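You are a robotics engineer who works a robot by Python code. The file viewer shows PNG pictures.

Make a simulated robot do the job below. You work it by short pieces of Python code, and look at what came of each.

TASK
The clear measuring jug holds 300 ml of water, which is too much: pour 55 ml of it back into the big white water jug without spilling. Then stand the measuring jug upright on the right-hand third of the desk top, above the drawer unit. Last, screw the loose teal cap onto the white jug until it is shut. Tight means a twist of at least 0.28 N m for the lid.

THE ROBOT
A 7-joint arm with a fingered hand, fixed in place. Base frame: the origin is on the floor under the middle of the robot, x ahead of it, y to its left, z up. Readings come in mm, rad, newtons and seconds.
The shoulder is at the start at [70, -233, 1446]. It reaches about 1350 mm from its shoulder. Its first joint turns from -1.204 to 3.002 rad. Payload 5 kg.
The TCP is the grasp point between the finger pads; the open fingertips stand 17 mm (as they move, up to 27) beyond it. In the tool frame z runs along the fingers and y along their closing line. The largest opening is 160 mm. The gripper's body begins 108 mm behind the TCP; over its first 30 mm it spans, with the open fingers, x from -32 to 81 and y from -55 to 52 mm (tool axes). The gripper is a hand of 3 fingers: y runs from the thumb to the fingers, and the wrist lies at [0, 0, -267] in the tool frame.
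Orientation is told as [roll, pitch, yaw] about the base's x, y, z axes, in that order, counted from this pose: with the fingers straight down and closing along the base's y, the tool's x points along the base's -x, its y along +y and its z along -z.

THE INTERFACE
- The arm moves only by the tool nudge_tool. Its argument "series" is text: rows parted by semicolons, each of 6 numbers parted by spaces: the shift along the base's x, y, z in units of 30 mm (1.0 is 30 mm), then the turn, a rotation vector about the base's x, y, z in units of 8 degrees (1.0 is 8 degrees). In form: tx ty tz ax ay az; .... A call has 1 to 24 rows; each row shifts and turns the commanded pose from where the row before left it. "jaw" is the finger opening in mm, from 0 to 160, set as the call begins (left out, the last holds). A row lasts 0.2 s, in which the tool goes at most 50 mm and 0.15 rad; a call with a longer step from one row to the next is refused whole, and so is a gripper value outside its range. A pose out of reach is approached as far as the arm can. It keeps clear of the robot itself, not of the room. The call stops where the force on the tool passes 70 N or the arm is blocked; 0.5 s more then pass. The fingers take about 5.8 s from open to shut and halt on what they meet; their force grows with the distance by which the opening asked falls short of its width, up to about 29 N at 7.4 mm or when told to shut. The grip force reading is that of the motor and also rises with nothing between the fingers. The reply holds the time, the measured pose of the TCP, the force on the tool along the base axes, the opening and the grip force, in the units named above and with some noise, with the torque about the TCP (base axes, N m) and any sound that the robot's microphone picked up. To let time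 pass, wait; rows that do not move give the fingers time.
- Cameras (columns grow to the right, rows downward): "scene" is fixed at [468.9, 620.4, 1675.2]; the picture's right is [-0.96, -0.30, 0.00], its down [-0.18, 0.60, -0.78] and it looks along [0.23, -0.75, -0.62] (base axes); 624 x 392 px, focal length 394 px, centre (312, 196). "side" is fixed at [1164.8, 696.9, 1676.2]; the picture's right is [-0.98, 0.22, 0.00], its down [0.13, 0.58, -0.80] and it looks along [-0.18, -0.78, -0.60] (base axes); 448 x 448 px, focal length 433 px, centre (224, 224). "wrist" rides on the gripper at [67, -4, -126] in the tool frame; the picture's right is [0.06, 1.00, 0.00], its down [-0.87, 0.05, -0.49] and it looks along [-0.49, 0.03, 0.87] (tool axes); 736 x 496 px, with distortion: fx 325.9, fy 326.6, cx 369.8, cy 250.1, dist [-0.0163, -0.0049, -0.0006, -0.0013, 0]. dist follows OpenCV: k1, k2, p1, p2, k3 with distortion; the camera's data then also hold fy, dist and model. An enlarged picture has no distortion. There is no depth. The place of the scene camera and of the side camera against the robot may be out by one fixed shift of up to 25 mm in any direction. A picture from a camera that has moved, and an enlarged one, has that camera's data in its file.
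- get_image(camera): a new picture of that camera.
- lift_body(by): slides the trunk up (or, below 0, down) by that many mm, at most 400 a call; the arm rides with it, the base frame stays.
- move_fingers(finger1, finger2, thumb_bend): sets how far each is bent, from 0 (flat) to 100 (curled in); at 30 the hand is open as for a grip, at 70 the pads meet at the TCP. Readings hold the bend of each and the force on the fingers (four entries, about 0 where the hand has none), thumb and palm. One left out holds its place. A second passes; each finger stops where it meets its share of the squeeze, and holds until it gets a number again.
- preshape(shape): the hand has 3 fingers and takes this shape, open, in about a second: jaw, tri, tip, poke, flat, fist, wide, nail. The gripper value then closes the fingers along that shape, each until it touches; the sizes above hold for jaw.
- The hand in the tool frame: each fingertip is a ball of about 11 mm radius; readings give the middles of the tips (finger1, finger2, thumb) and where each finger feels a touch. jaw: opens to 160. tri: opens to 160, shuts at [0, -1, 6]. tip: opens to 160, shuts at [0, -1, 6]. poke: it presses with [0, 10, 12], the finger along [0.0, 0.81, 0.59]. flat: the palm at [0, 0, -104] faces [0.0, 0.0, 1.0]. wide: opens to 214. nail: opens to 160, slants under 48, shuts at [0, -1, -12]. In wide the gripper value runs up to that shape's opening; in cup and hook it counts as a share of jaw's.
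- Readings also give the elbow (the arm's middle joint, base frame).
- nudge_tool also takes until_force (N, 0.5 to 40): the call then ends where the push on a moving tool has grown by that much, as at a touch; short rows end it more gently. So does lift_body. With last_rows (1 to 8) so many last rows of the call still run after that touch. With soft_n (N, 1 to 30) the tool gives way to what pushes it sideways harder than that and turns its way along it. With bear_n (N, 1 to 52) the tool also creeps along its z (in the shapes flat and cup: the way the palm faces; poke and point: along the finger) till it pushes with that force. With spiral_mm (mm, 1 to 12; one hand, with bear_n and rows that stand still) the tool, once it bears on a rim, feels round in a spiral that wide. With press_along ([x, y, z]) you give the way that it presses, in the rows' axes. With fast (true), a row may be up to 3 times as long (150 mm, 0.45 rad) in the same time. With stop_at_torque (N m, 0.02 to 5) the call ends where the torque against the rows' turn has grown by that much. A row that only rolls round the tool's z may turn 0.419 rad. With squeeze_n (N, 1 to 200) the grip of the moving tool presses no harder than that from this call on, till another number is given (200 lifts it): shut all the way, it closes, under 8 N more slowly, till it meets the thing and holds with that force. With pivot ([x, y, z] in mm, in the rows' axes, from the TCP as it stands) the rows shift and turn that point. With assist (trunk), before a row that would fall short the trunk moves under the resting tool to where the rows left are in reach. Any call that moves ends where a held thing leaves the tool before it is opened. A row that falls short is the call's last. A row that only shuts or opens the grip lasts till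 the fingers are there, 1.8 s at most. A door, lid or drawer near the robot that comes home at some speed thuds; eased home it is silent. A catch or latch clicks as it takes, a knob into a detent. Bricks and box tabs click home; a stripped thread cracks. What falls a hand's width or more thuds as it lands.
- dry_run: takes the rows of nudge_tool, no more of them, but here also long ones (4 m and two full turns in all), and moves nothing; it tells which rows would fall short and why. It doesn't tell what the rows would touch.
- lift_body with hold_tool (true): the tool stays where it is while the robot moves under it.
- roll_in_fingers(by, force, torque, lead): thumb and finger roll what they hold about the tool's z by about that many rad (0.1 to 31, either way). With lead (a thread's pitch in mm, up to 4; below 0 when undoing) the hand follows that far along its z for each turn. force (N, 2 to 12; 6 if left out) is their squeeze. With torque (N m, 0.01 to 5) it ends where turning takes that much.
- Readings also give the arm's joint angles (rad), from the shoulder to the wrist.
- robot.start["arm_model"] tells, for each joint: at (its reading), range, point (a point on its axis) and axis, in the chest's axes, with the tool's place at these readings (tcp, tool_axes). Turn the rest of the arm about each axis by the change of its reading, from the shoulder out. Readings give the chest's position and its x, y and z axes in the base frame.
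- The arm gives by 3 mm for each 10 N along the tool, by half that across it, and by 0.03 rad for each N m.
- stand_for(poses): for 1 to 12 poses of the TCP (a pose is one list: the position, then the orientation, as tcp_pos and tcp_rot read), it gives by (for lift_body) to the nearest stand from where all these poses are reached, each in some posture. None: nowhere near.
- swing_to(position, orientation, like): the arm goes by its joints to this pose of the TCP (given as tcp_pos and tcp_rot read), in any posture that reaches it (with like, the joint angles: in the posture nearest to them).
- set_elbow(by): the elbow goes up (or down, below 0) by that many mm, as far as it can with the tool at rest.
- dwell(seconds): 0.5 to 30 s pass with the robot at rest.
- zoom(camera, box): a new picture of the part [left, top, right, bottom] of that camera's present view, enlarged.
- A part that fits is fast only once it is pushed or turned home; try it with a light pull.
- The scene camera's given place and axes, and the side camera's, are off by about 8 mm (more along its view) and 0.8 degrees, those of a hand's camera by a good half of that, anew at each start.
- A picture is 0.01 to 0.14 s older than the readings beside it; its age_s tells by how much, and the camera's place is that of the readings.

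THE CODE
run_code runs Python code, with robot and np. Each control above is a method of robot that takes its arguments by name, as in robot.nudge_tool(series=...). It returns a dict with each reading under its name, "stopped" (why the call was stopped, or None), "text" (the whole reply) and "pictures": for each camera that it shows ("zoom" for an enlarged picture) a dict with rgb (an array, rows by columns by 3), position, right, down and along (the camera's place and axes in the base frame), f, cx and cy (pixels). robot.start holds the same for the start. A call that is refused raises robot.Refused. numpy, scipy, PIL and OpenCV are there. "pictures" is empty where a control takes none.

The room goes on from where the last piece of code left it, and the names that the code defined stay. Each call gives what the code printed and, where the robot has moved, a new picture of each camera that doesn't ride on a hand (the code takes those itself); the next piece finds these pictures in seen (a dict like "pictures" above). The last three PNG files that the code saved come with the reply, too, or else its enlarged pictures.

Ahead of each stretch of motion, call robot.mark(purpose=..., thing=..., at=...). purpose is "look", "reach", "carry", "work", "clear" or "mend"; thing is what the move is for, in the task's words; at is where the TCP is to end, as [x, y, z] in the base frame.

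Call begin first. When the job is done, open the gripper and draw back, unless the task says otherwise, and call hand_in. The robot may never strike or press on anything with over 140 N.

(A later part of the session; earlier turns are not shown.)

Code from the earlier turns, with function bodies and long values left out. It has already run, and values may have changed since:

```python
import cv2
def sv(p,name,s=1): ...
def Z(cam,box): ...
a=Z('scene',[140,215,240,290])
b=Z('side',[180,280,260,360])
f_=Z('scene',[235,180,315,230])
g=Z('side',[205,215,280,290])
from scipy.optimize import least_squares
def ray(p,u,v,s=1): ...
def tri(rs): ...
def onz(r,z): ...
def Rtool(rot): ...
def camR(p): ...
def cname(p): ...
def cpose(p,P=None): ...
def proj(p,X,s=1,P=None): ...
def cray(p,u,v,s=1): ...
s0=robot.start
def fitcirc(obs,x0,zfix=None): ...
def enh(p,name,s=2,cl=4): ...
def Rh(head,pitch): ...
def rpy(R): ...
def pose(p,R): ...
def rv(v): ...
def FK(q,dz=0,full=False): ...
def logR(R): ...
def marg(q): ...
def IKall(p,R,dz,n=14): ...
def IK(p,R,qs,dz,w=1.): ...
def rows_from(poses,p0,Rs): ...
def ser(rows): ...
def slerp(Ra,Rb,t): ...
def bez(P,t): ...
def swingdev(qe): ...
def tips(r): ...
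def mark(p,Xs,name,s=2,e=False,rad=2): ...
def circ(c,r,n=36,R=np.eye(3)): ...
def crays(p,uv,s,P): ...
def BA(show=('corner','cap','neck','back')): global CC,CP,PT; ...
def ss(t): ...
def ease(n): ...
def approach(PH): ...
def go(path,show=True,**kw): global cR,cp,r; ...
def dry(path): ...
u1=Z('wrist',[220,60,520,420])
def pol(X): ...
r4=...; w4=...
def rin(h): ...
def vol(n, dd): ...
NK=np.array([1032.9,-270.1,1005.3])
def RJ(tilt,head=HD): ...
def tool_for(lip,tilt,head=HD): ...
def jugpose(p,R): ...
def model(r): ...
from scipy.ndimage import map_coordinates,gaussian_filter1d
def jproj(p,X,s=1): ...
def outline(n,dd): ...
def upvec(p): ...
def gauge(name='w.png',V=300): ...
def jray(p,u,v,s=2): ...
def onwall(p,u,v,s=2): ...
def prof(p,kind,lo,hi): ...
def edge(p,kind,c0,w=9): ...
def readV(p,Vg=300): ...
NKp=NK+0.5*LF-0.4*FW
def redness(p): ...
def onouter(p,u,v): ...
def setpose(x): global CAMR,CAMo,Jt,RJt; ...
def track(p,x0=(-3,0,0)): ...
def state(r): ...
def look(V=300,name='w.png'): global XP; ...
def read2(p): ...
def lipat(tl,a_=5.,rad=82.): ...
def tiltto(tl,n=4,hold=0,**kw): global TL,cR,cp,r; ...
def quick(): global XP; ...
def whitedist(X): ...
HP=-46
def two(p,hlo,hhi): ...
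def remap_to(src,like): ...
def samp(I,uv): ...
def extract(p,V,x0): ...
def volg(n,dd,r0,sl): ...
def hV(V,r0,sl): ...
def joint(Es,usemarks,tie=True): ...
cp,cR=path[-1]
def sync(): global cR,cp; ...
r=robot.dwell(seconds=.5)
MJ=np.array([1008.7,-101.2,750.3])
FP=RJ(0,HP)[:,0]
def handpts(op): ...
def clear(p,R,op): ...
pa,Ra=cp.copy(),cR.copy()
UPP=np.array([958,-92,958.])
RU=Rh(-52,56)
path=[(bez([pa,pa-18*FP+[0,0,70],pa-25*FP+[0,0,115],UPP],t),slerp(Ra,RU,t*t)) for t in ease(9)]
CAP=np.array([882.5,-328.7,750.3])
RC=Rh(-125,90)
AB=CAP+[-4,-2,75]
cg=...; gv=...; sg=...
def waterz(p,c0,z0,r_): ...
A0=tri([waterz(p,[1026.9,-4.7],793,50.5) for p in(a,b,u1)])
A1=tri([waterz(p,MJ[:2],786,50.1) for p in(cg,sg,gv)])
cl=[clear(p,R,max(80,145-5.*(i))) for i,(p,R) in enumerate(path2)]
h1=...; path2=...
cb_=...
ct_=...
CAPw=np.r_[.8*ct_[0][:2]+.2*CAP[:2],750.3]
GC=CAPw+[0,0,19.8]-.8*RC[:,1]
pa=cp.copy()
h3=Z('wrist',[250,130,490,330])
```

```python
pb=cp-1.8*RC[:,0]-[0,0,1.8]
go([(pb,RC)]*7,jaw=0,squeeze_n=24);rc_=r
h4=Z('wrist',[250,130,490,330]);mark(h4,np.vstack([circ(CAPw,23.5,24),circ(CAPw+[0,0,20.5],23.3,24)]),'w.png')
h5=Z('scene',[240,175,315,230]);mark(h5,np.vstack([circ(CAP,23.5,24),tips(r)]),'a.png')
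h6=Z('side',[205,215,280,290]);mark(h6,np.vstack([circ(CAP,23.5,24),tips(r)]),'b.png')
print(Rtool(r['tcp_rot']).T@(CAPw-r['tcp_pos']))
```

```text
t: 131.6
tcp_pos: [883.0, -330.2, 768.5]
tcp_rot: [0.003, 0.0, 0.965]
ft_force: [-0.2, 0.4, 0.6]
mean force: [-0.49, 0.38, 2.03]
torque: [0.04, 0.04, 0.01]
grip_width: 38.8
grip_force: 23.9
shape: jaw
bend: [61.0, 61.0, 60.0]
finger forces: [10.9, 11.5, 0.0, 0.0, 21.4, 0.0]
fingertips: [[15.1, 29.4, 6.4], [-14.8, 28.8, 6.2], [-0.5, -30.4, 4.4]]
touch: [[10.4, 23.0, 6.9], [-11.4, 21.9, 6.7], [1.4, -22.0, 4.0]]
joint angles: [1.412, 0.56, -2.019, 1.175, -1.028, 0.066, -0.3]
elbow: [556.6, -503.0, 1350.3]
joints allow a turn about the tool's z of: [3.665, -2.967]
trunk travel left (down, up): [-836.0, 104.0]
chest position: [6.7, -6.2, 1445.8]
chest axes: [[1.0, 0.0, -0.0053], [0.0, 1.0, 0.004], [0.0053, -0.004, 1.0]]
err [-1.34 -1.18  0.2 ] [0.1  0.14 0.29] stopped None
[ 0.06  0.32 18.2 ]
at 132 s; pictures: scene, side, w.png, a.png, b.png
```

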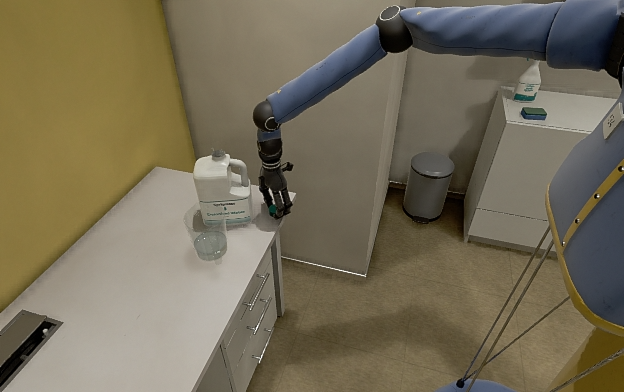

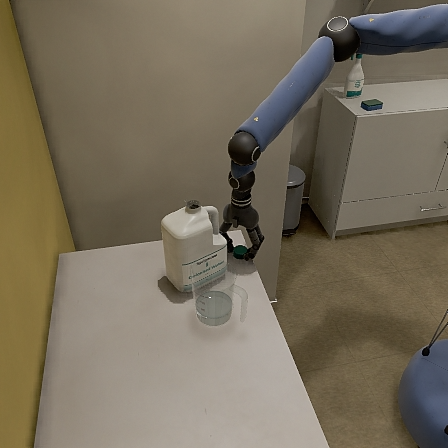

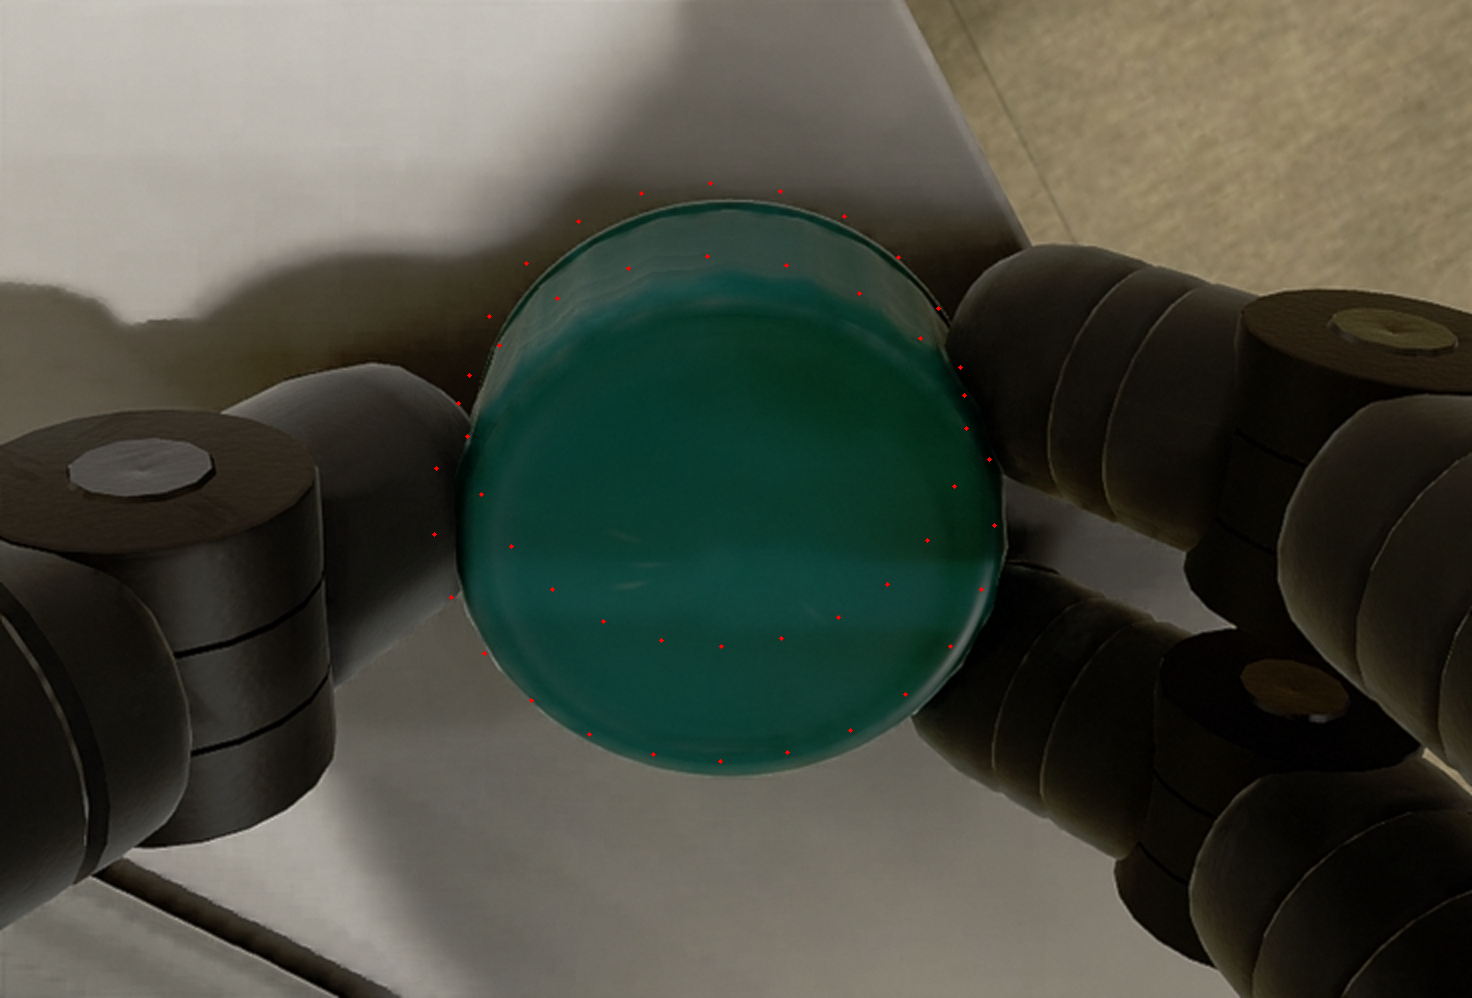

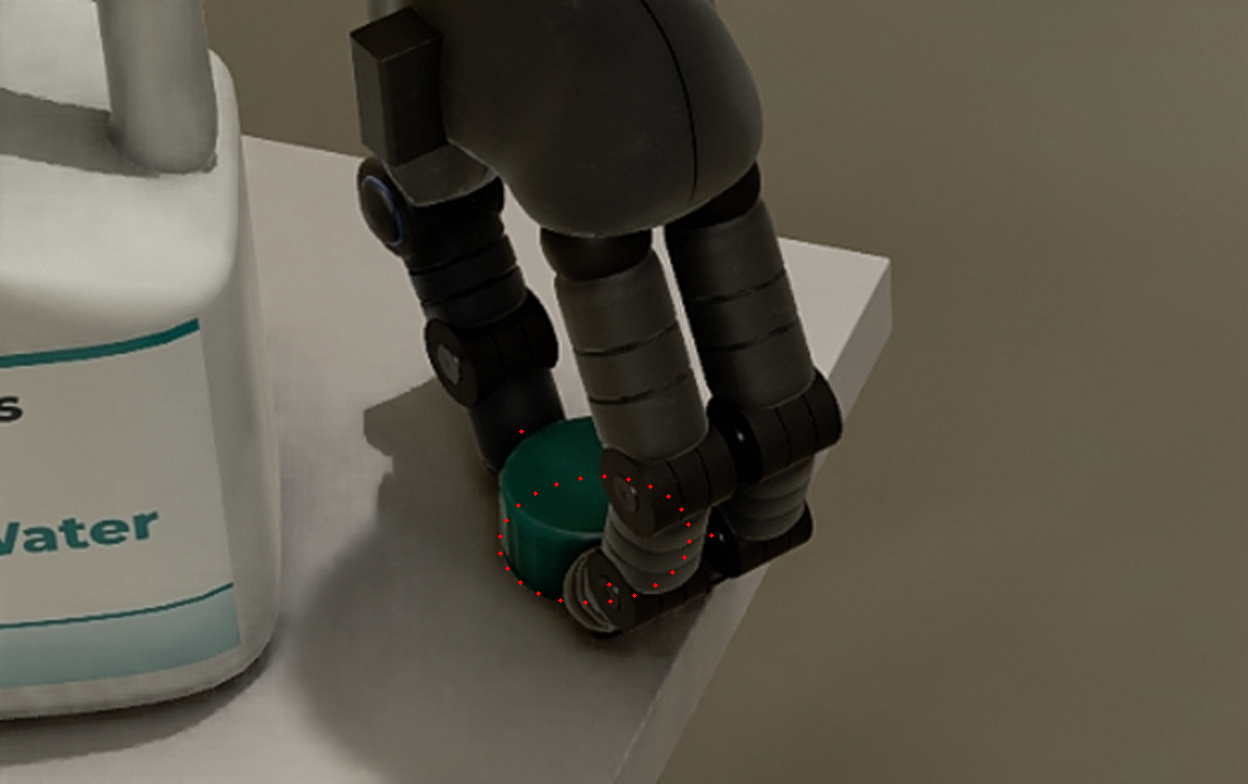

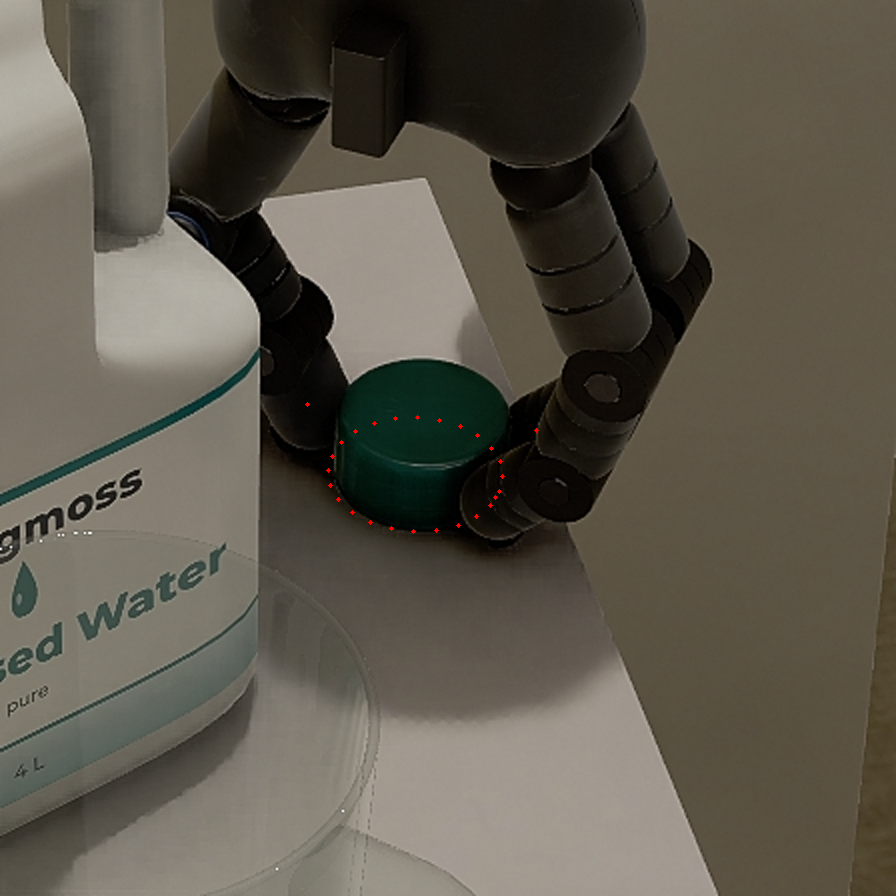

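```python
CT=np.array([-1.1,1.7,18.8]);HS=8;RS=Rh(HS,90)
OV=NKp+[0,0,34]-RS@CT;pa=cp.copy()
path=[]
for t in ease(24):
    p=bez([pa,pa+[-14,-6,190],pa+[-10,0,370],OV+[-45,-18,50],OV],t);u=np.clip((t-.1)/.88,0,1)
    path.append((p,Rh(-125+(HS+125)*(.25*ss(u)+.75*u),90)))
def capclear(p,R):return round(whitedist(p+circ(CT,23.5,16)@R.T))
cl=[clear(p,R,40)+(capclear(p,R),) for p,R in path];print(cl);rw=np.array(rows_from(path,cp,cR));print(np.linalg.norm(rw[:,:3],axis=1).max()*30,np.radians(np.abs(rw[:,5]).max()*8))
dry(path)
print(robot.dry_run(series=ser(rows_from(path[1::2]+[(OV-[0,0,35],Rh(HS-40*i,90)) for i in range(9)],cp,cR)))['text'])
```

```text
[(18, 142, 47), (19, 142, 48), (20, 144, 49), (22, 150, 50), (23, 159, 51), (25, 174, 52), (21, 181, 51), (22, 185, 49), (23, 188, 45), (25, 193, 43), (35, 198, 46), (51, 203, 56), (61, 207, 68), (58, 207, 68), (54, 205, 60), (50, 201, 52), (45, 195, 45), (39, 188, 40), (33, 181, 34), (27, 174, 28), (21, 168, 22), (17, 164, 18), (15, 161, 15), (14, 160, 14)]
33.45701061316983 0.18491485953082315
every row is in reach
every row is in reach
fingertips at the last pose, as now bent (base frame): [[1063.0, -276.0, 1017.0], [1043.0, -299.0, 1017.0], [1009.0, -248.0, 1019.0]]
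at 132 s; pictures: scene, side
```

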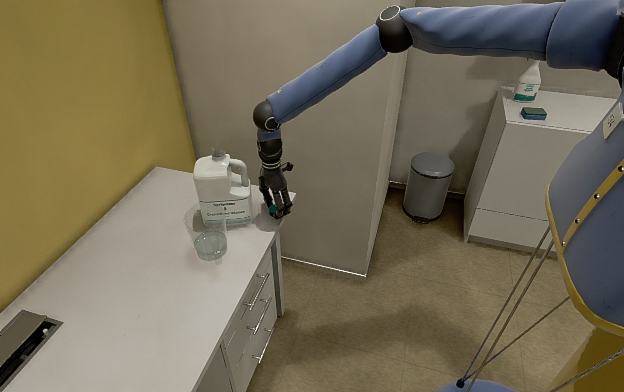

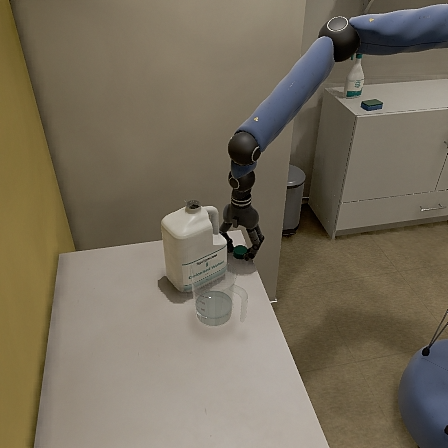

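```python
wt=np.r_[0,0,0,.3,.6,.9,np.ones(15),.8,.5,.2];U=np.cumsum(wt)/wt.sum()
path=[(p,Rh(-125+(HS+125)*u,90)) for (p,_),u in zip(path,U)]
cl=[clear(p,R,40)+(capclear(p,R),) for p,R in path];print(np.min(cl,0),np.radians(133/wt.sum()))
if np.min(cl)>10 and dry(path):
    robot.mark(purpose='carry',thing='teal cap',at=(NKp+[0,0,15]).round().tolist())
    go(path+[]);
    h7=Z('wrist',[250,110,490,330]);mark(h7,np.vstack([circ(NK,21,24),np.array(r['tcp_pos'])+np.vstack([circ(CT,23.6,24),circ(CT-[0,0,20.3],23.2,24)])@Rtool(r['tcp_rot']).T]),'w.png')
    M=np.vstack([circ(NK,21,16),np.array(r['tcp_pos'])+circ(CT,23.6,16)@Rtool(r['tcp_rot']).T])
    h8=Z('scene',[185,115,255,180]);mark(h8,M,'a.png');h9=Z('side',[155,160,230,235]);mark(h9,M,'b.png',3)
```

```text
[ 14 142  14] 0.12684633361488842
every row is in reach
t: 137.5
tcp_pos: [1032.2, -268.7, 1057.3]
tcp_rot: [0.001, 0.002, -2.999]
ft_force: [0.2, -1.0, 0.4]
torque: [-0.01, -0.03, 0.05]
grip_width: 38.8
grip_force: 24.2
shape: jaw
bend: [61.0, 61.0, 60.0]
finger forces: [10.5, 11.1, 0.1, 0.0, 21.4, 0.1]
fingertips: [[15.1, 29.4, 6.4], [-14.8, 28.8, 6.2], [-0.5, -30.4, 4.4]]
touch: [[11.5, 22.2, 6.2], [-12.9, 22.2, 6.1], [1.1, -21.5, 4.4]]
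joint angles: [1.798, 0.276, -2.339, 0.909, -1.11, 0.586, -2.592]
elbow: [608.8, -357.5, 1544.7]
joints allow a turn about the tool's z of: [5.76, -0.524]
trunk travel left (down, up): [-836.0, 104.0]
chest position: [8.6, -5.2, 1445.5]
chest axes: [[1.0, 0.0001, -0.0061], [0.0, 1.0, 0.0032], [0.0061, -0.0032, 1.0]]
err [-1.7  -1.06 -0.8 ] [-0.04 -0.12  0.17] stopped None
at 138 s; pictures: scene, side, w.png, a.png, b.png
```

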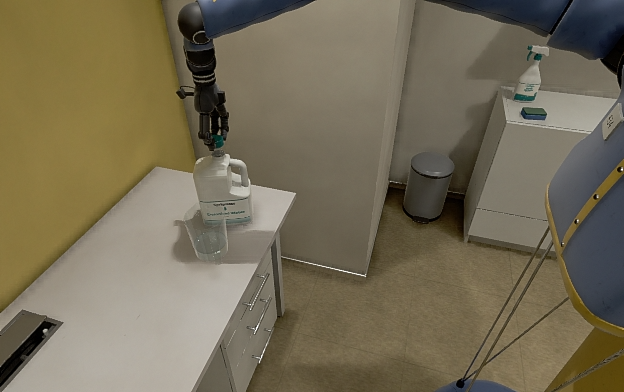

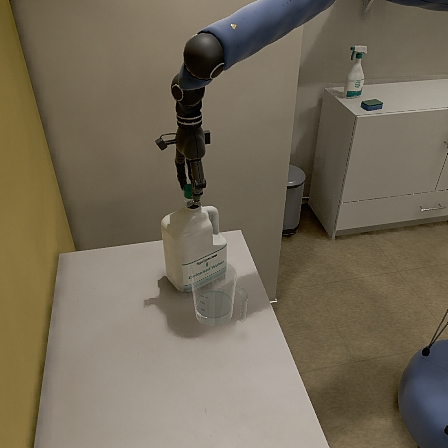

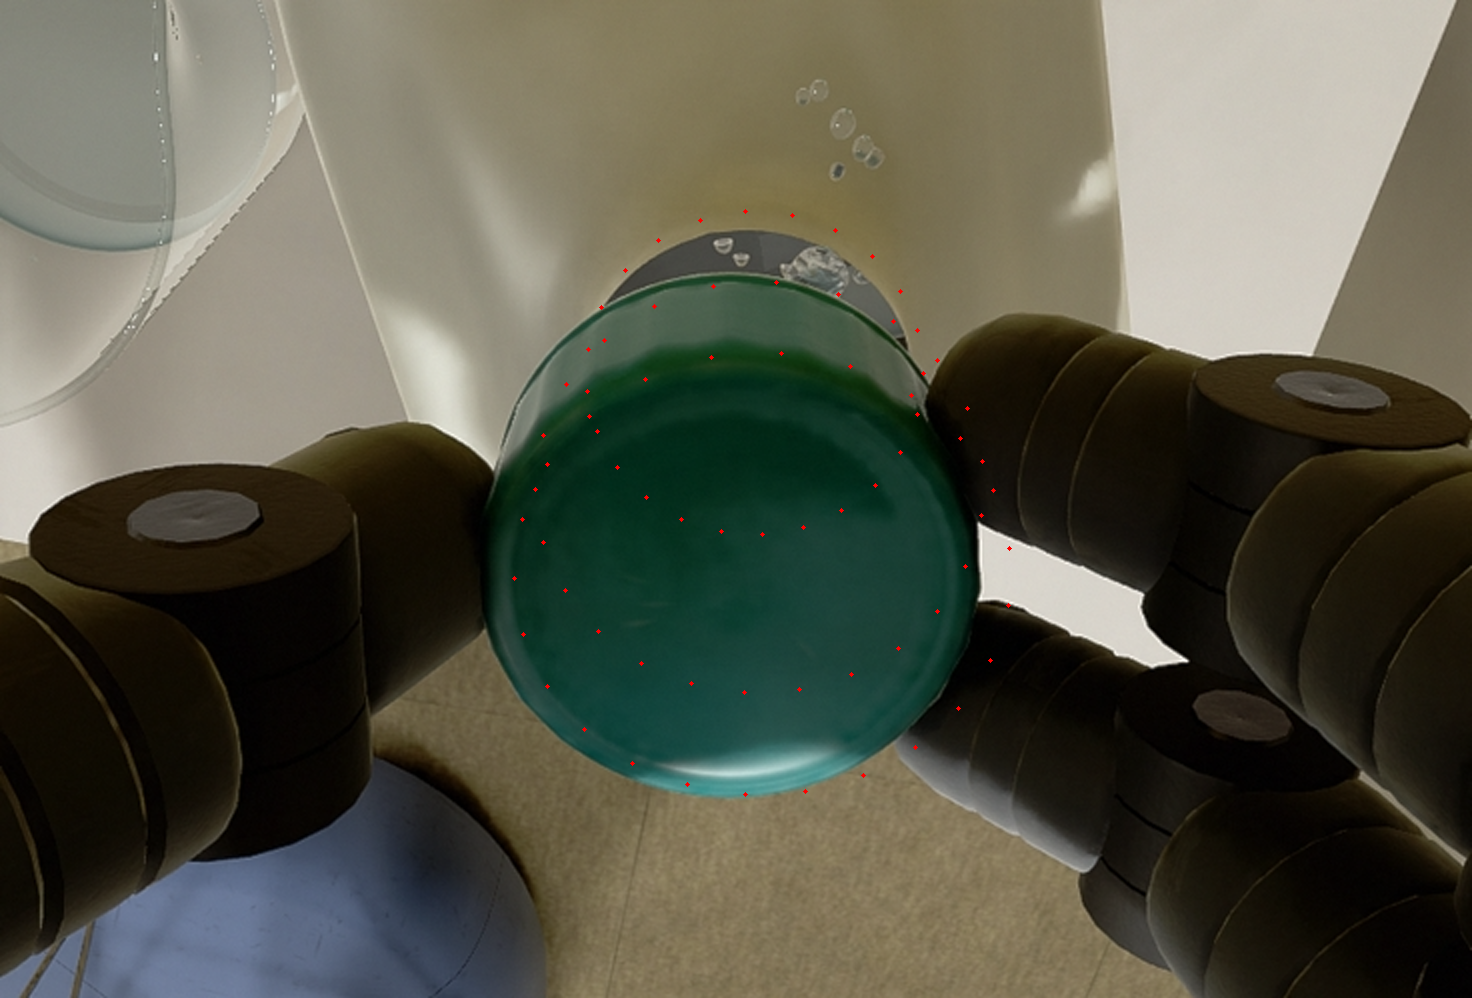

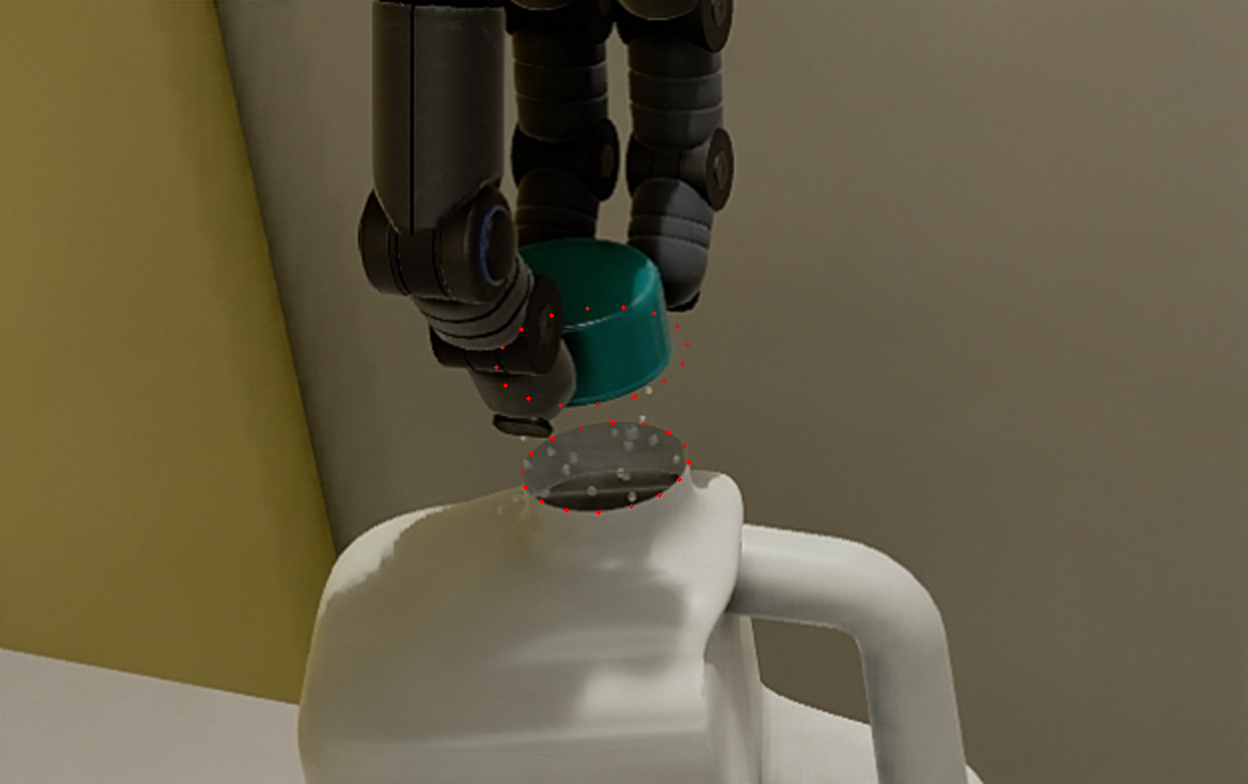

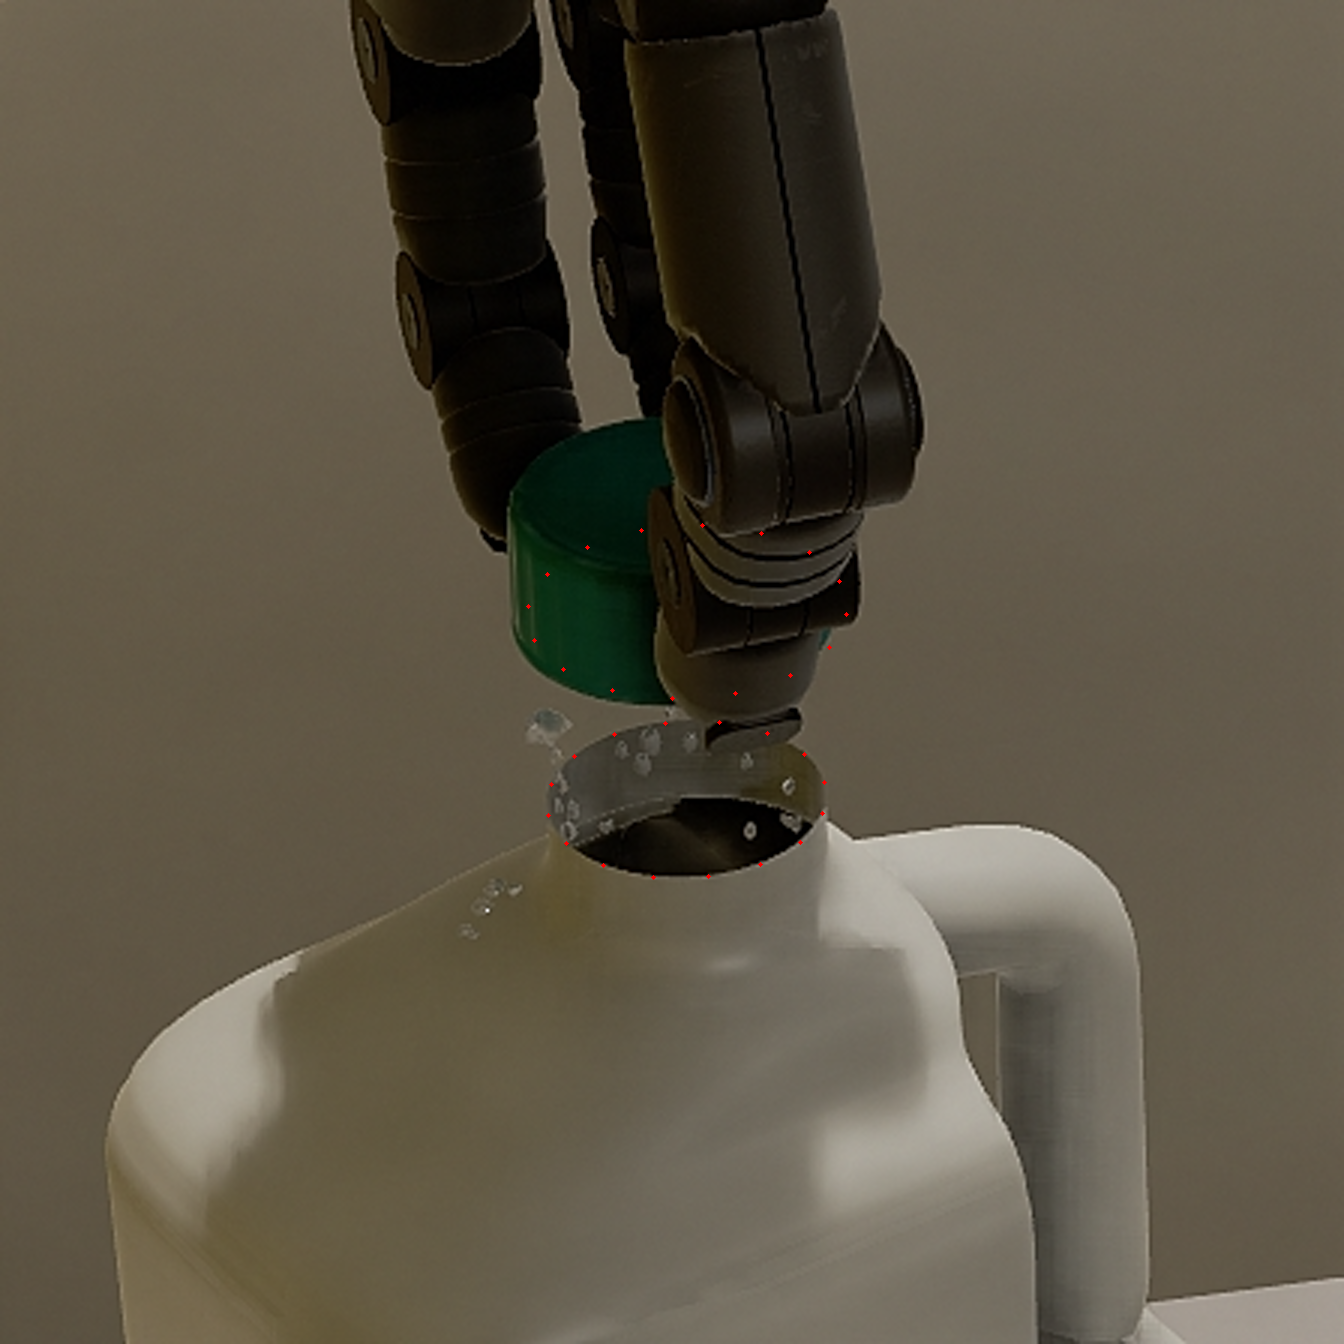

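```python
r=robot.dwell(seconds=.5);print(r['tcp_pos'],r['tcp_rot'],cp)
def capsil(p):
    I=p['rgb'].astype(float);I=cv2.resize(I,None,fx=3,fy=3,interpolation=cv2.INTER_CUBIC);g_=(I[...,1]-I[...,0])/(I[...,1]+I[...,0]+8)
    m=(cv2.GaussianBlur(g_,(0,0),1.5)>.07).astype(np.uint8);m=cv2.morphologyEx(m,cv2.MORPH_OPEN,np.ones((5,5),np.uint8))
    cs,_=cv2.findContours(m,cv2.RETR_EXTERNAL,cv2.CHAIN_APPROX_NONE);c_=max(cs,key=cv2.contourArea);return (c_[::6,0]+.5)/3
def caphull(p,c,R):
    X=c+np.vstack([circ([0,0,0],23.6,72),circ([0,0,20.3],23.2,72),circ([0,0,21.8],21.5,72)])@R.T
    return proj(p,X)
def sdist(uvm,pts):
    th=np.linspace(0,2*np.pi,180,endpoint=False);N=np.c_[np.cos(th),np.sin(th)];return ((pts@N.T)-(uvm@N.T).max(0)).max(1)
def capshots():
    return Z('wrist',[250,110,490,330]),Z('scene',[185,115,255,180]),Z('side',[155,160,230,235])
def fitcap(ps,c0,tilt=True,fixz=False):
    S=[capsil(p) for p in ps]
    def res(x):
        R=rv([x[3]*.01,x[4]*.01,0]);out=[sdist(caphull(p,x[:3],R),s_)/p['f']*np.linalg.norm(x[:3]-p['position'])/.25 for p,s_ in zip(ps,S)]
        return np.r_[np.concatenate(out),np.tile(x[3:]*(.01 if tilt else 3),30),np.tile((x[2]-c0[2])*(3 if fixz else 0),100)]
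    x=np.r_[c0,0,0]
    for l in('soft_l1','cauchy'):x=least_squares(res,x,loss=l).x
    return x[:3],np.degrees(x[3:]*.01)
h7,h8,h9=capshots();c0=np.array(r['tcp_pos'])+Rtool(r['tcp_rot'])@CT;print('model',c0)
print('wrist',fitcap([h7],c0),fitcap([h7],c0,False,True));print('fixed',fitcap([h8,h9],c0),fitcap([h8,h9],c0,False,True));print('all',fitcap([h7,h8,h9],c0))
print('ref on desk',fitcap([h3],CAPw),fitcap([h4],CAPw),fitcap([f_,g],CAP))
mark(h7,np.vstack([circ(NK,21,24),circ(c0,23.6,24),circ(c0+[0,0,20.3],23.2,24)]),'w.png');M=np.vstack([circ(NK,21,16),circ(c0,23.6,16),circ(c0+[0,0,20.3],23.2,16)]);mark(h8,M,'a.png');mark(h9,M,'b.png',3);
```

```text
[1032.3, -268.9, 1057.6] [0.003, 0.0, -2.997] [1033.9  -267.64 1058.1 ]
model [1031.46 -270.8  1038.81]
wrist (array([1031.91, -267.5 , 1040.9 ]), array([-0.04,  0.02])) (array([1030.45, -267.87, 1038.87]), array([0., 0.]))
fixed (array([1034.06, -269.12, 1039.83]), array([-0.68, -0.43])) (array([1034.09, -270.52, 1038.83]), array([-0., -0.]))
all (array([1031.73, -267.53, 1040.9 ]), array([-0.38,  2.03]))
ref on desk (array([ 882.87, -329.78,  749.35]), array([ 0.77, -0.63])) (array([ 882.57, -327.91,  750.51]), array([ 0.19, -0.94])) (array([ 882.72, -328.91,  750.64]), array([-1.03, -0.32]))
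at 138 s; pictures: scene, side, w.png, a.png, b.png
```

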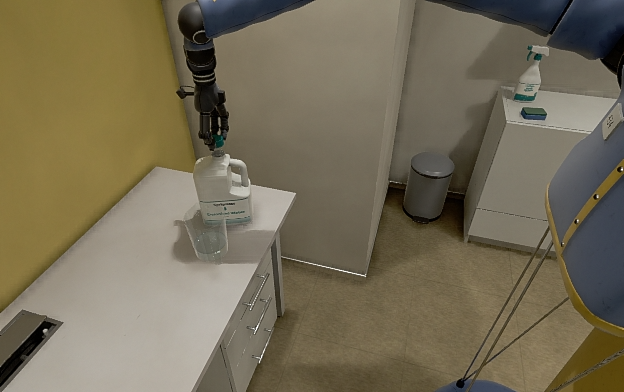

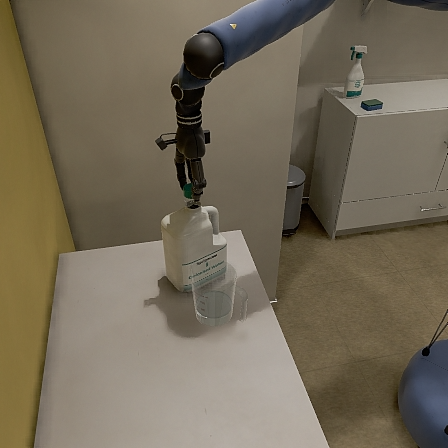

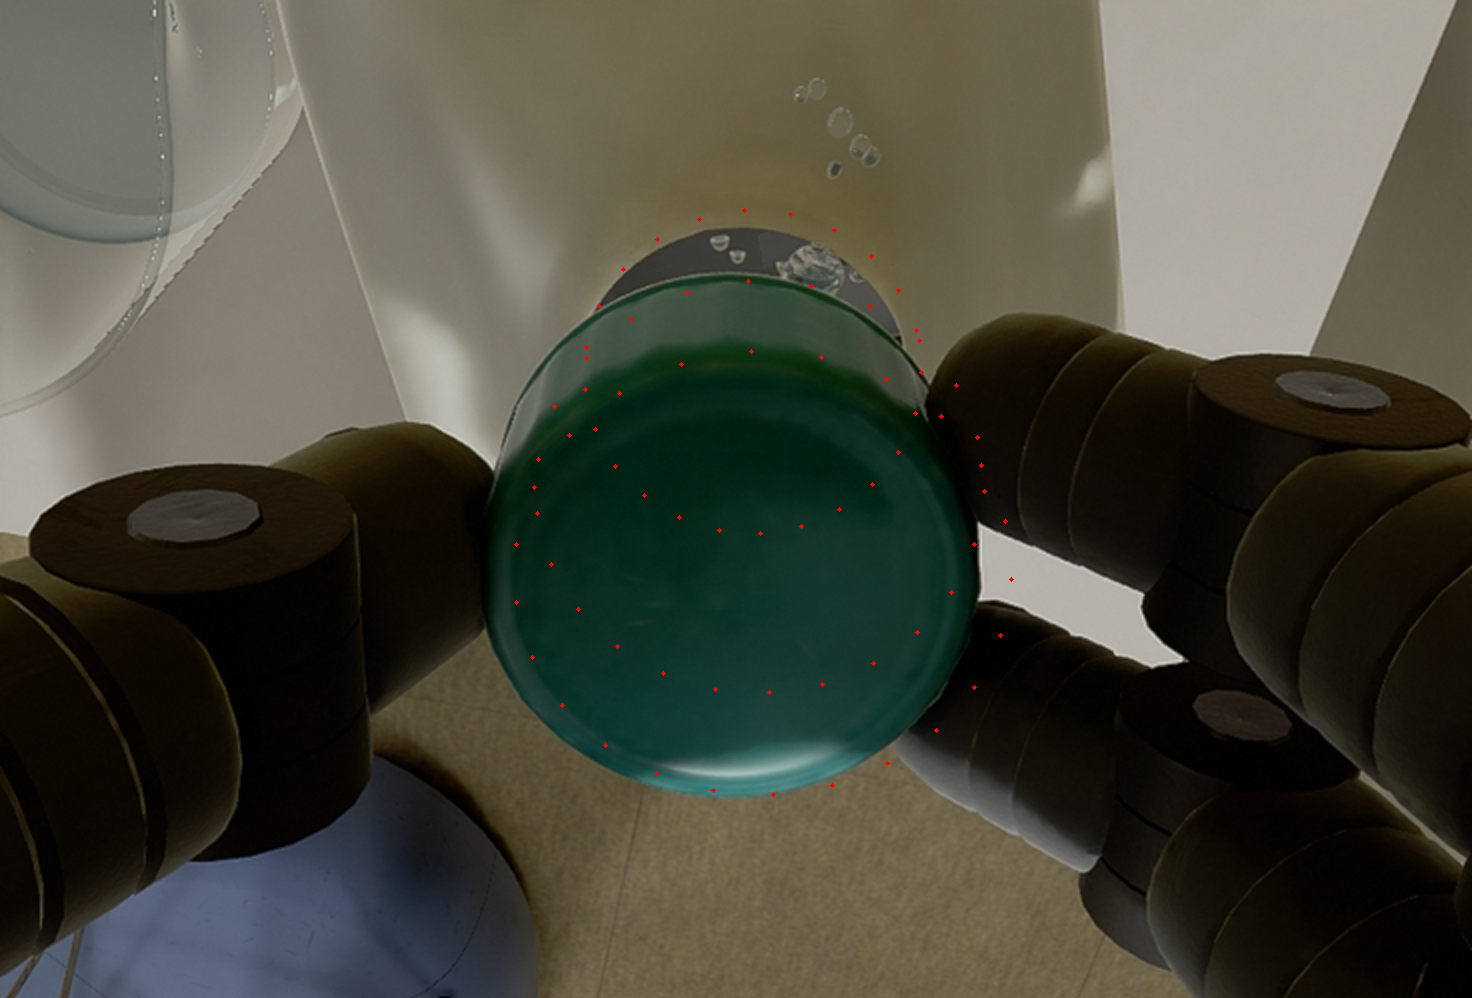

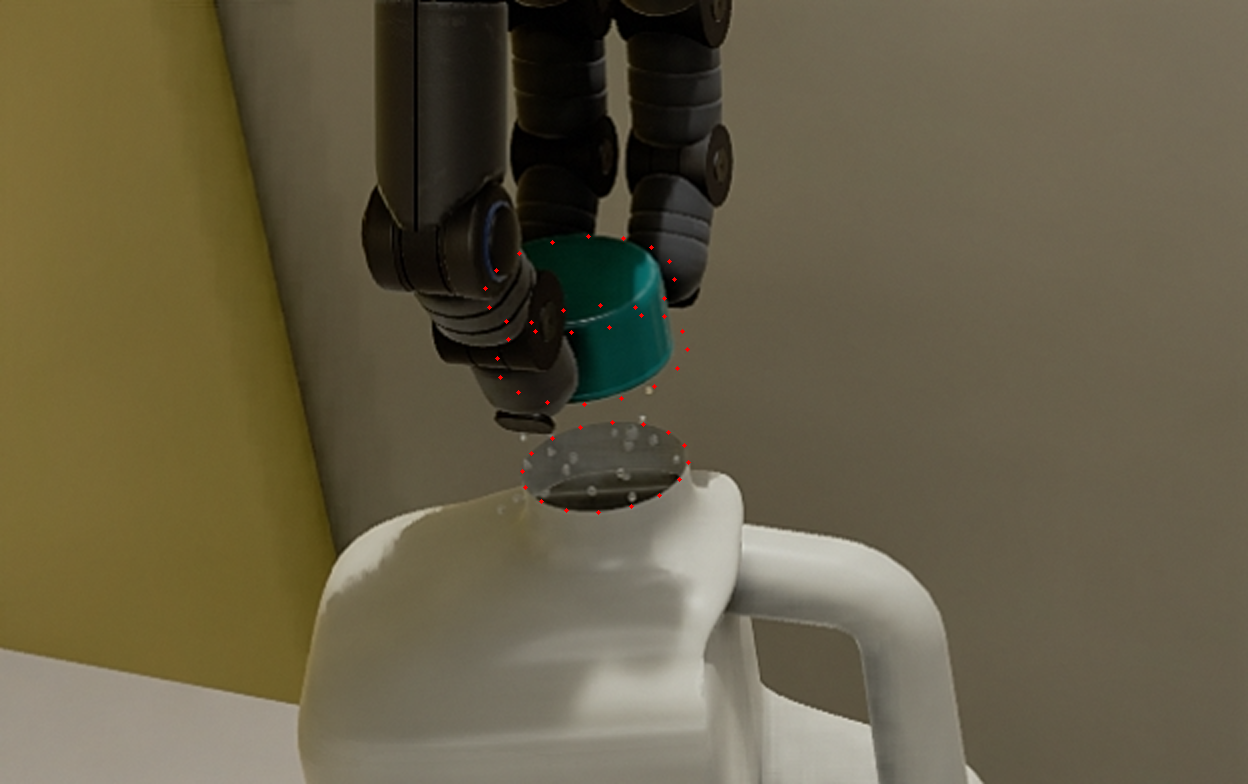

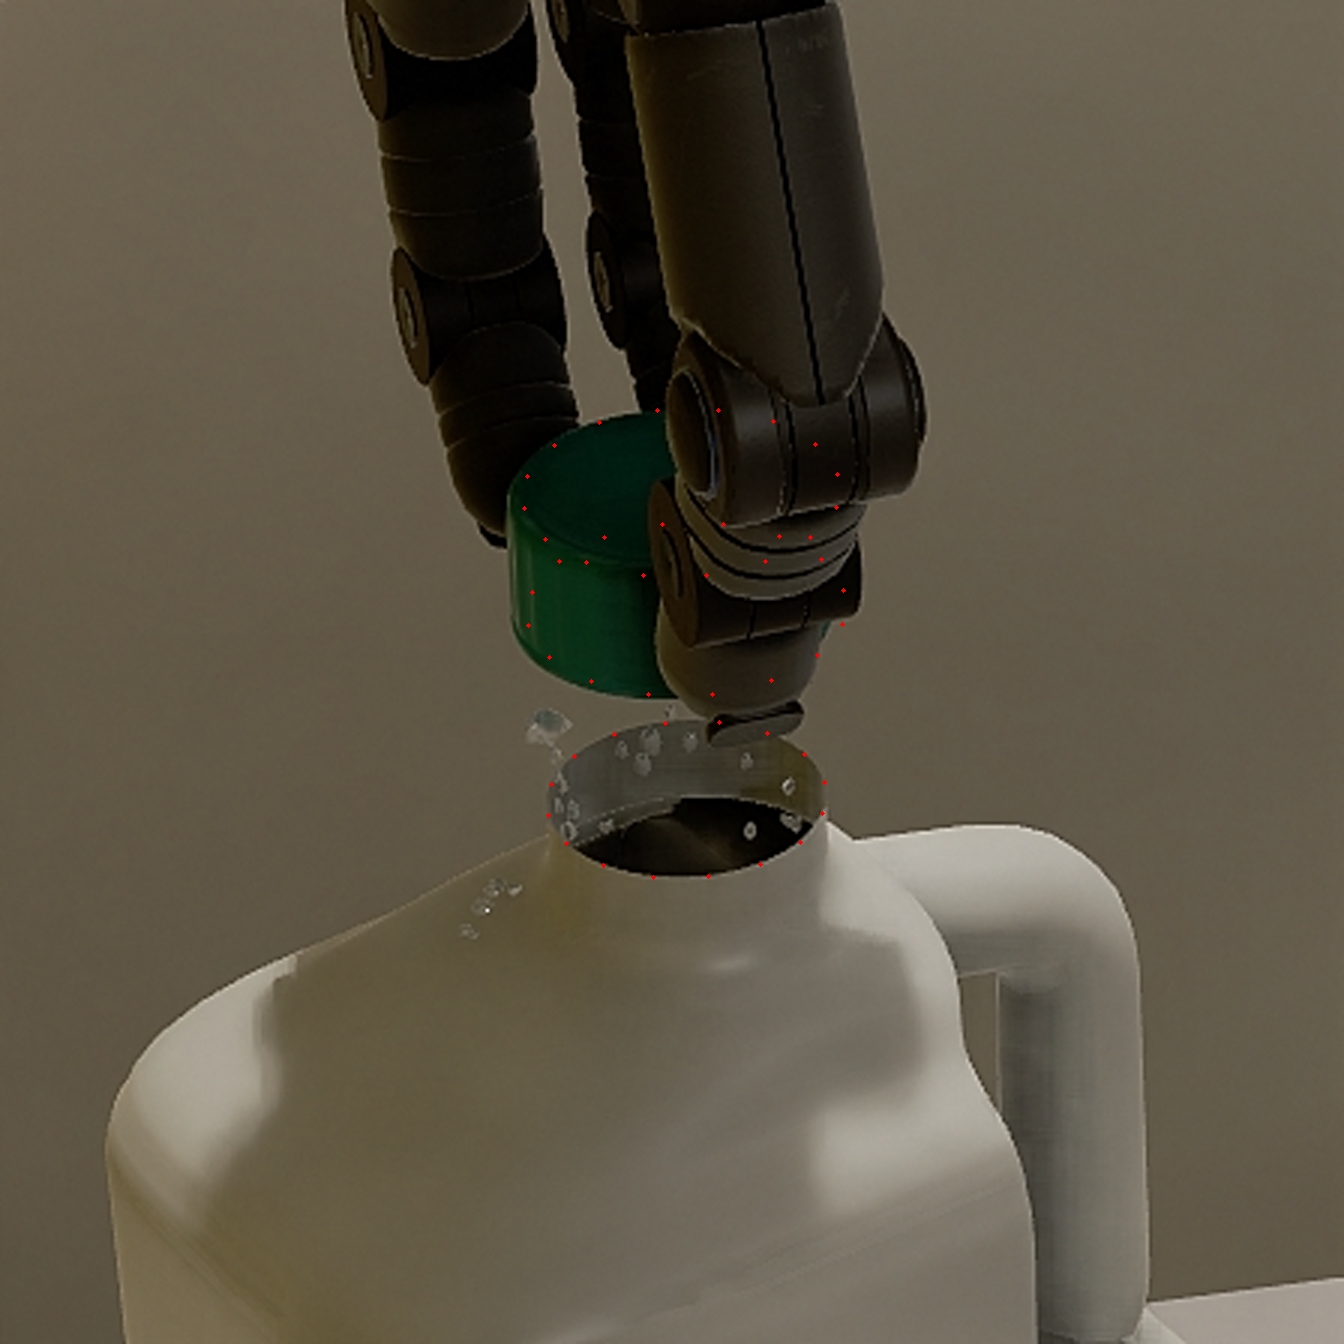

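```python
for p_,r_ in((s0['pictures']['wrist'],s0),(w4,r4),(h4,rc_),(h7,r)):print(Rtool(r_['tcp_rot']).T@(p_['position']-r_['tcp_pos']))
print(fitcirc([(h7,2,[(603,305),(640,263),(690,235),(740,227),(800,238),(860,274),(895,320),(903,343)])],[1031,-270,1005.3,21],1005.3))
TGT=np.array(r['tcp_pos'])[:2]+[-1.15,-2.3];DZ=r['tcp_pos'][2]-1040.8
pa=cp.copy();pb=pa+[-1.15,-2.3,-16]
go([(pa+(pb-pa)*t,cR) for t in (.3,.7,1)]+[(pb,cR)],show=False);print(np.array(r['tcp_pos'])[:2]-TGT,r['tcp_pos'][2]-DZ,r['ft_force'])
hs=capshots();c0=np.r_[NK[:2],r['tcp_pos'][2]-DZ];print(fitcap(hs[1:],c0),fitcap(hs[1:],c0,False,True))
```

```text
[  68.18   -3.2  -126.4 ]
[  67.72   -4.83 -126.93]
[  65.05   -2.83 -126.81]
[  66.75   -5.56 -127.82]
(array([1031.05, -269.38, 1005.3 ,   20.63]), np.float64(0.08804773850284614))
err [-1.75 -0.76 -0.4 ] [-0.06 -0.01  0.28] stopped None
[-0.15  0.5 ] 1024.9 [-0.4, -0.2, 0.5]
(array([1032.63, -271.14, 1023.09]), array([-0.91, -1.69])) (array([1032.04, -268.01, 1024.87]), array([-0.01, -0.  ]))
at 139 s; pictures: scene, side, 212_zoom.png, 213_zoom.png, 214_zoom.png
```

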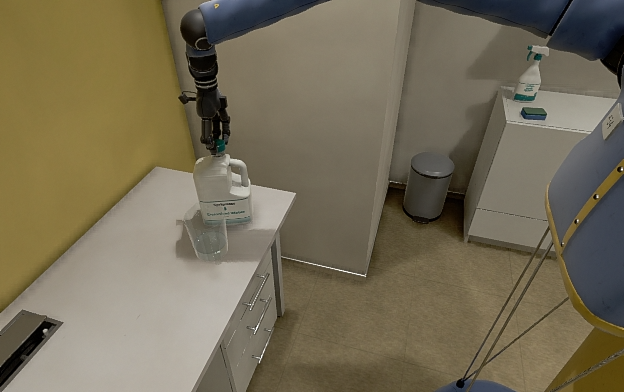

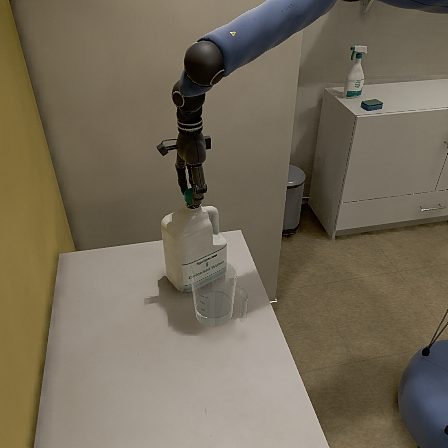

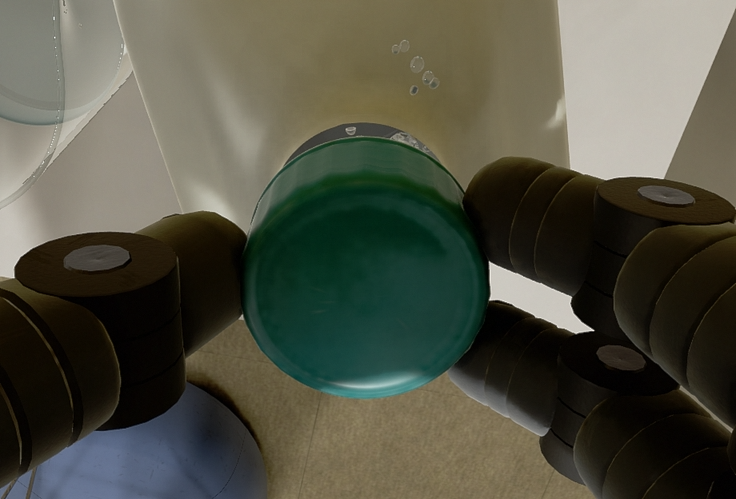

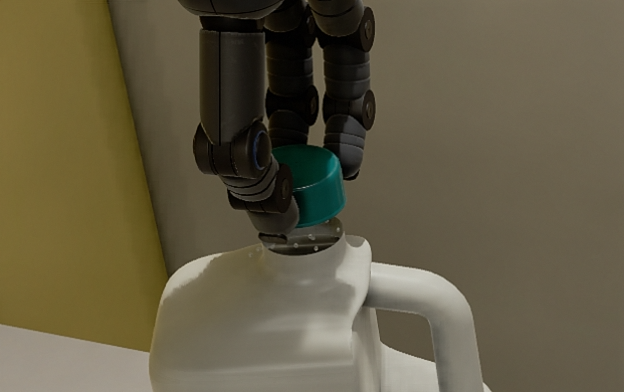

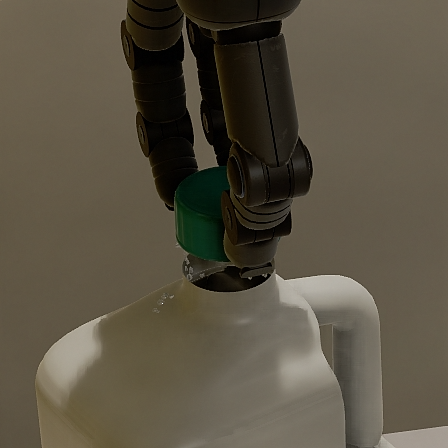

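```python
pa=cp.copy()
go([(pa+[.2,0,-2*i],cR) for i in range(1,17)],until_force=3.5)
cp[2]=r['tcp_pos'][2];print('cap bottom',r['tcp_pos'][2]-DZ-1)
hs=capshots();c0=np.r_[NK[:2],r['tcp_pos'][2]-DZ-1];print(fitcap(hs[1:],c0),fitcap(hs[1:],c0,False,True),fitcap(hs[:1],c0))
```

```text
t: 142.1
tcp_pos: [1030.0, -270.9, 1020.3]
tcp_rot: [0.003, 0.0, -2.997]
ft_force: [2.1, 1.1, -0.5]
torque: [0.02, -0.02, 0.02]
grip_width: 38.8
grip_force: 23.8
shape: jaw
bend: [61.0, 61.0, 60.0]
finger forces: [11.5, 11.6, 0.0, 0.0, 23.4, 0.0]
fingertips: [[15.1, 29.4, 6.4], [-14.8, 28.8, 6.2], [-0.1, -30.6, 3.3]]
touch: [[11.0, 22.6, 5.6], [-11.9, 22.0, 6.2], [1.2, -21.7, 4.3]]
joint angles: [1.758, 0.276, -2.34, 0.901, -1.077, 0.564, -2.587]
elbow: [613.1, -358.6, 1521.0]
joints allow a turn about the tool's z of: [5.934, -0.524]
trunk travel left (down, up): [-836.0, 104.0]
chest position: [8.9, -5.0, 1445.5]
chest axes: [[1.0, 0.0001, -0.0063], [-0.0001, 1.0, 0.003], [0.0063, -0.003, 1.0]]
stopped in row 13: the force on the tool changed by as much as was asked; the commanded pose now lies on the row's line, as far along as the tool got
err [-2.95 -0.96 10.2 ] [-0.17 -0.02  0.28] stopped stopped in row 13: the force on the tool changed by as much as was asked; the commanded pose now lies on the row's line, as far along as the tool got
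cap bottom 1002.5
(array([1033.33, -270.83, 1002.4 ]), array([-1.58, -1.58])) (array([1032.74, -269.98, 1002.49]), array([-0.01, -0.02])) (array([1030.44, -270.28, 1003.5 ]), array([-0.3 ,  0.33]))
at 142 s; pictures: scene, side, 217_zoom.png, 218_zoom.png, 219_zoom.png
```

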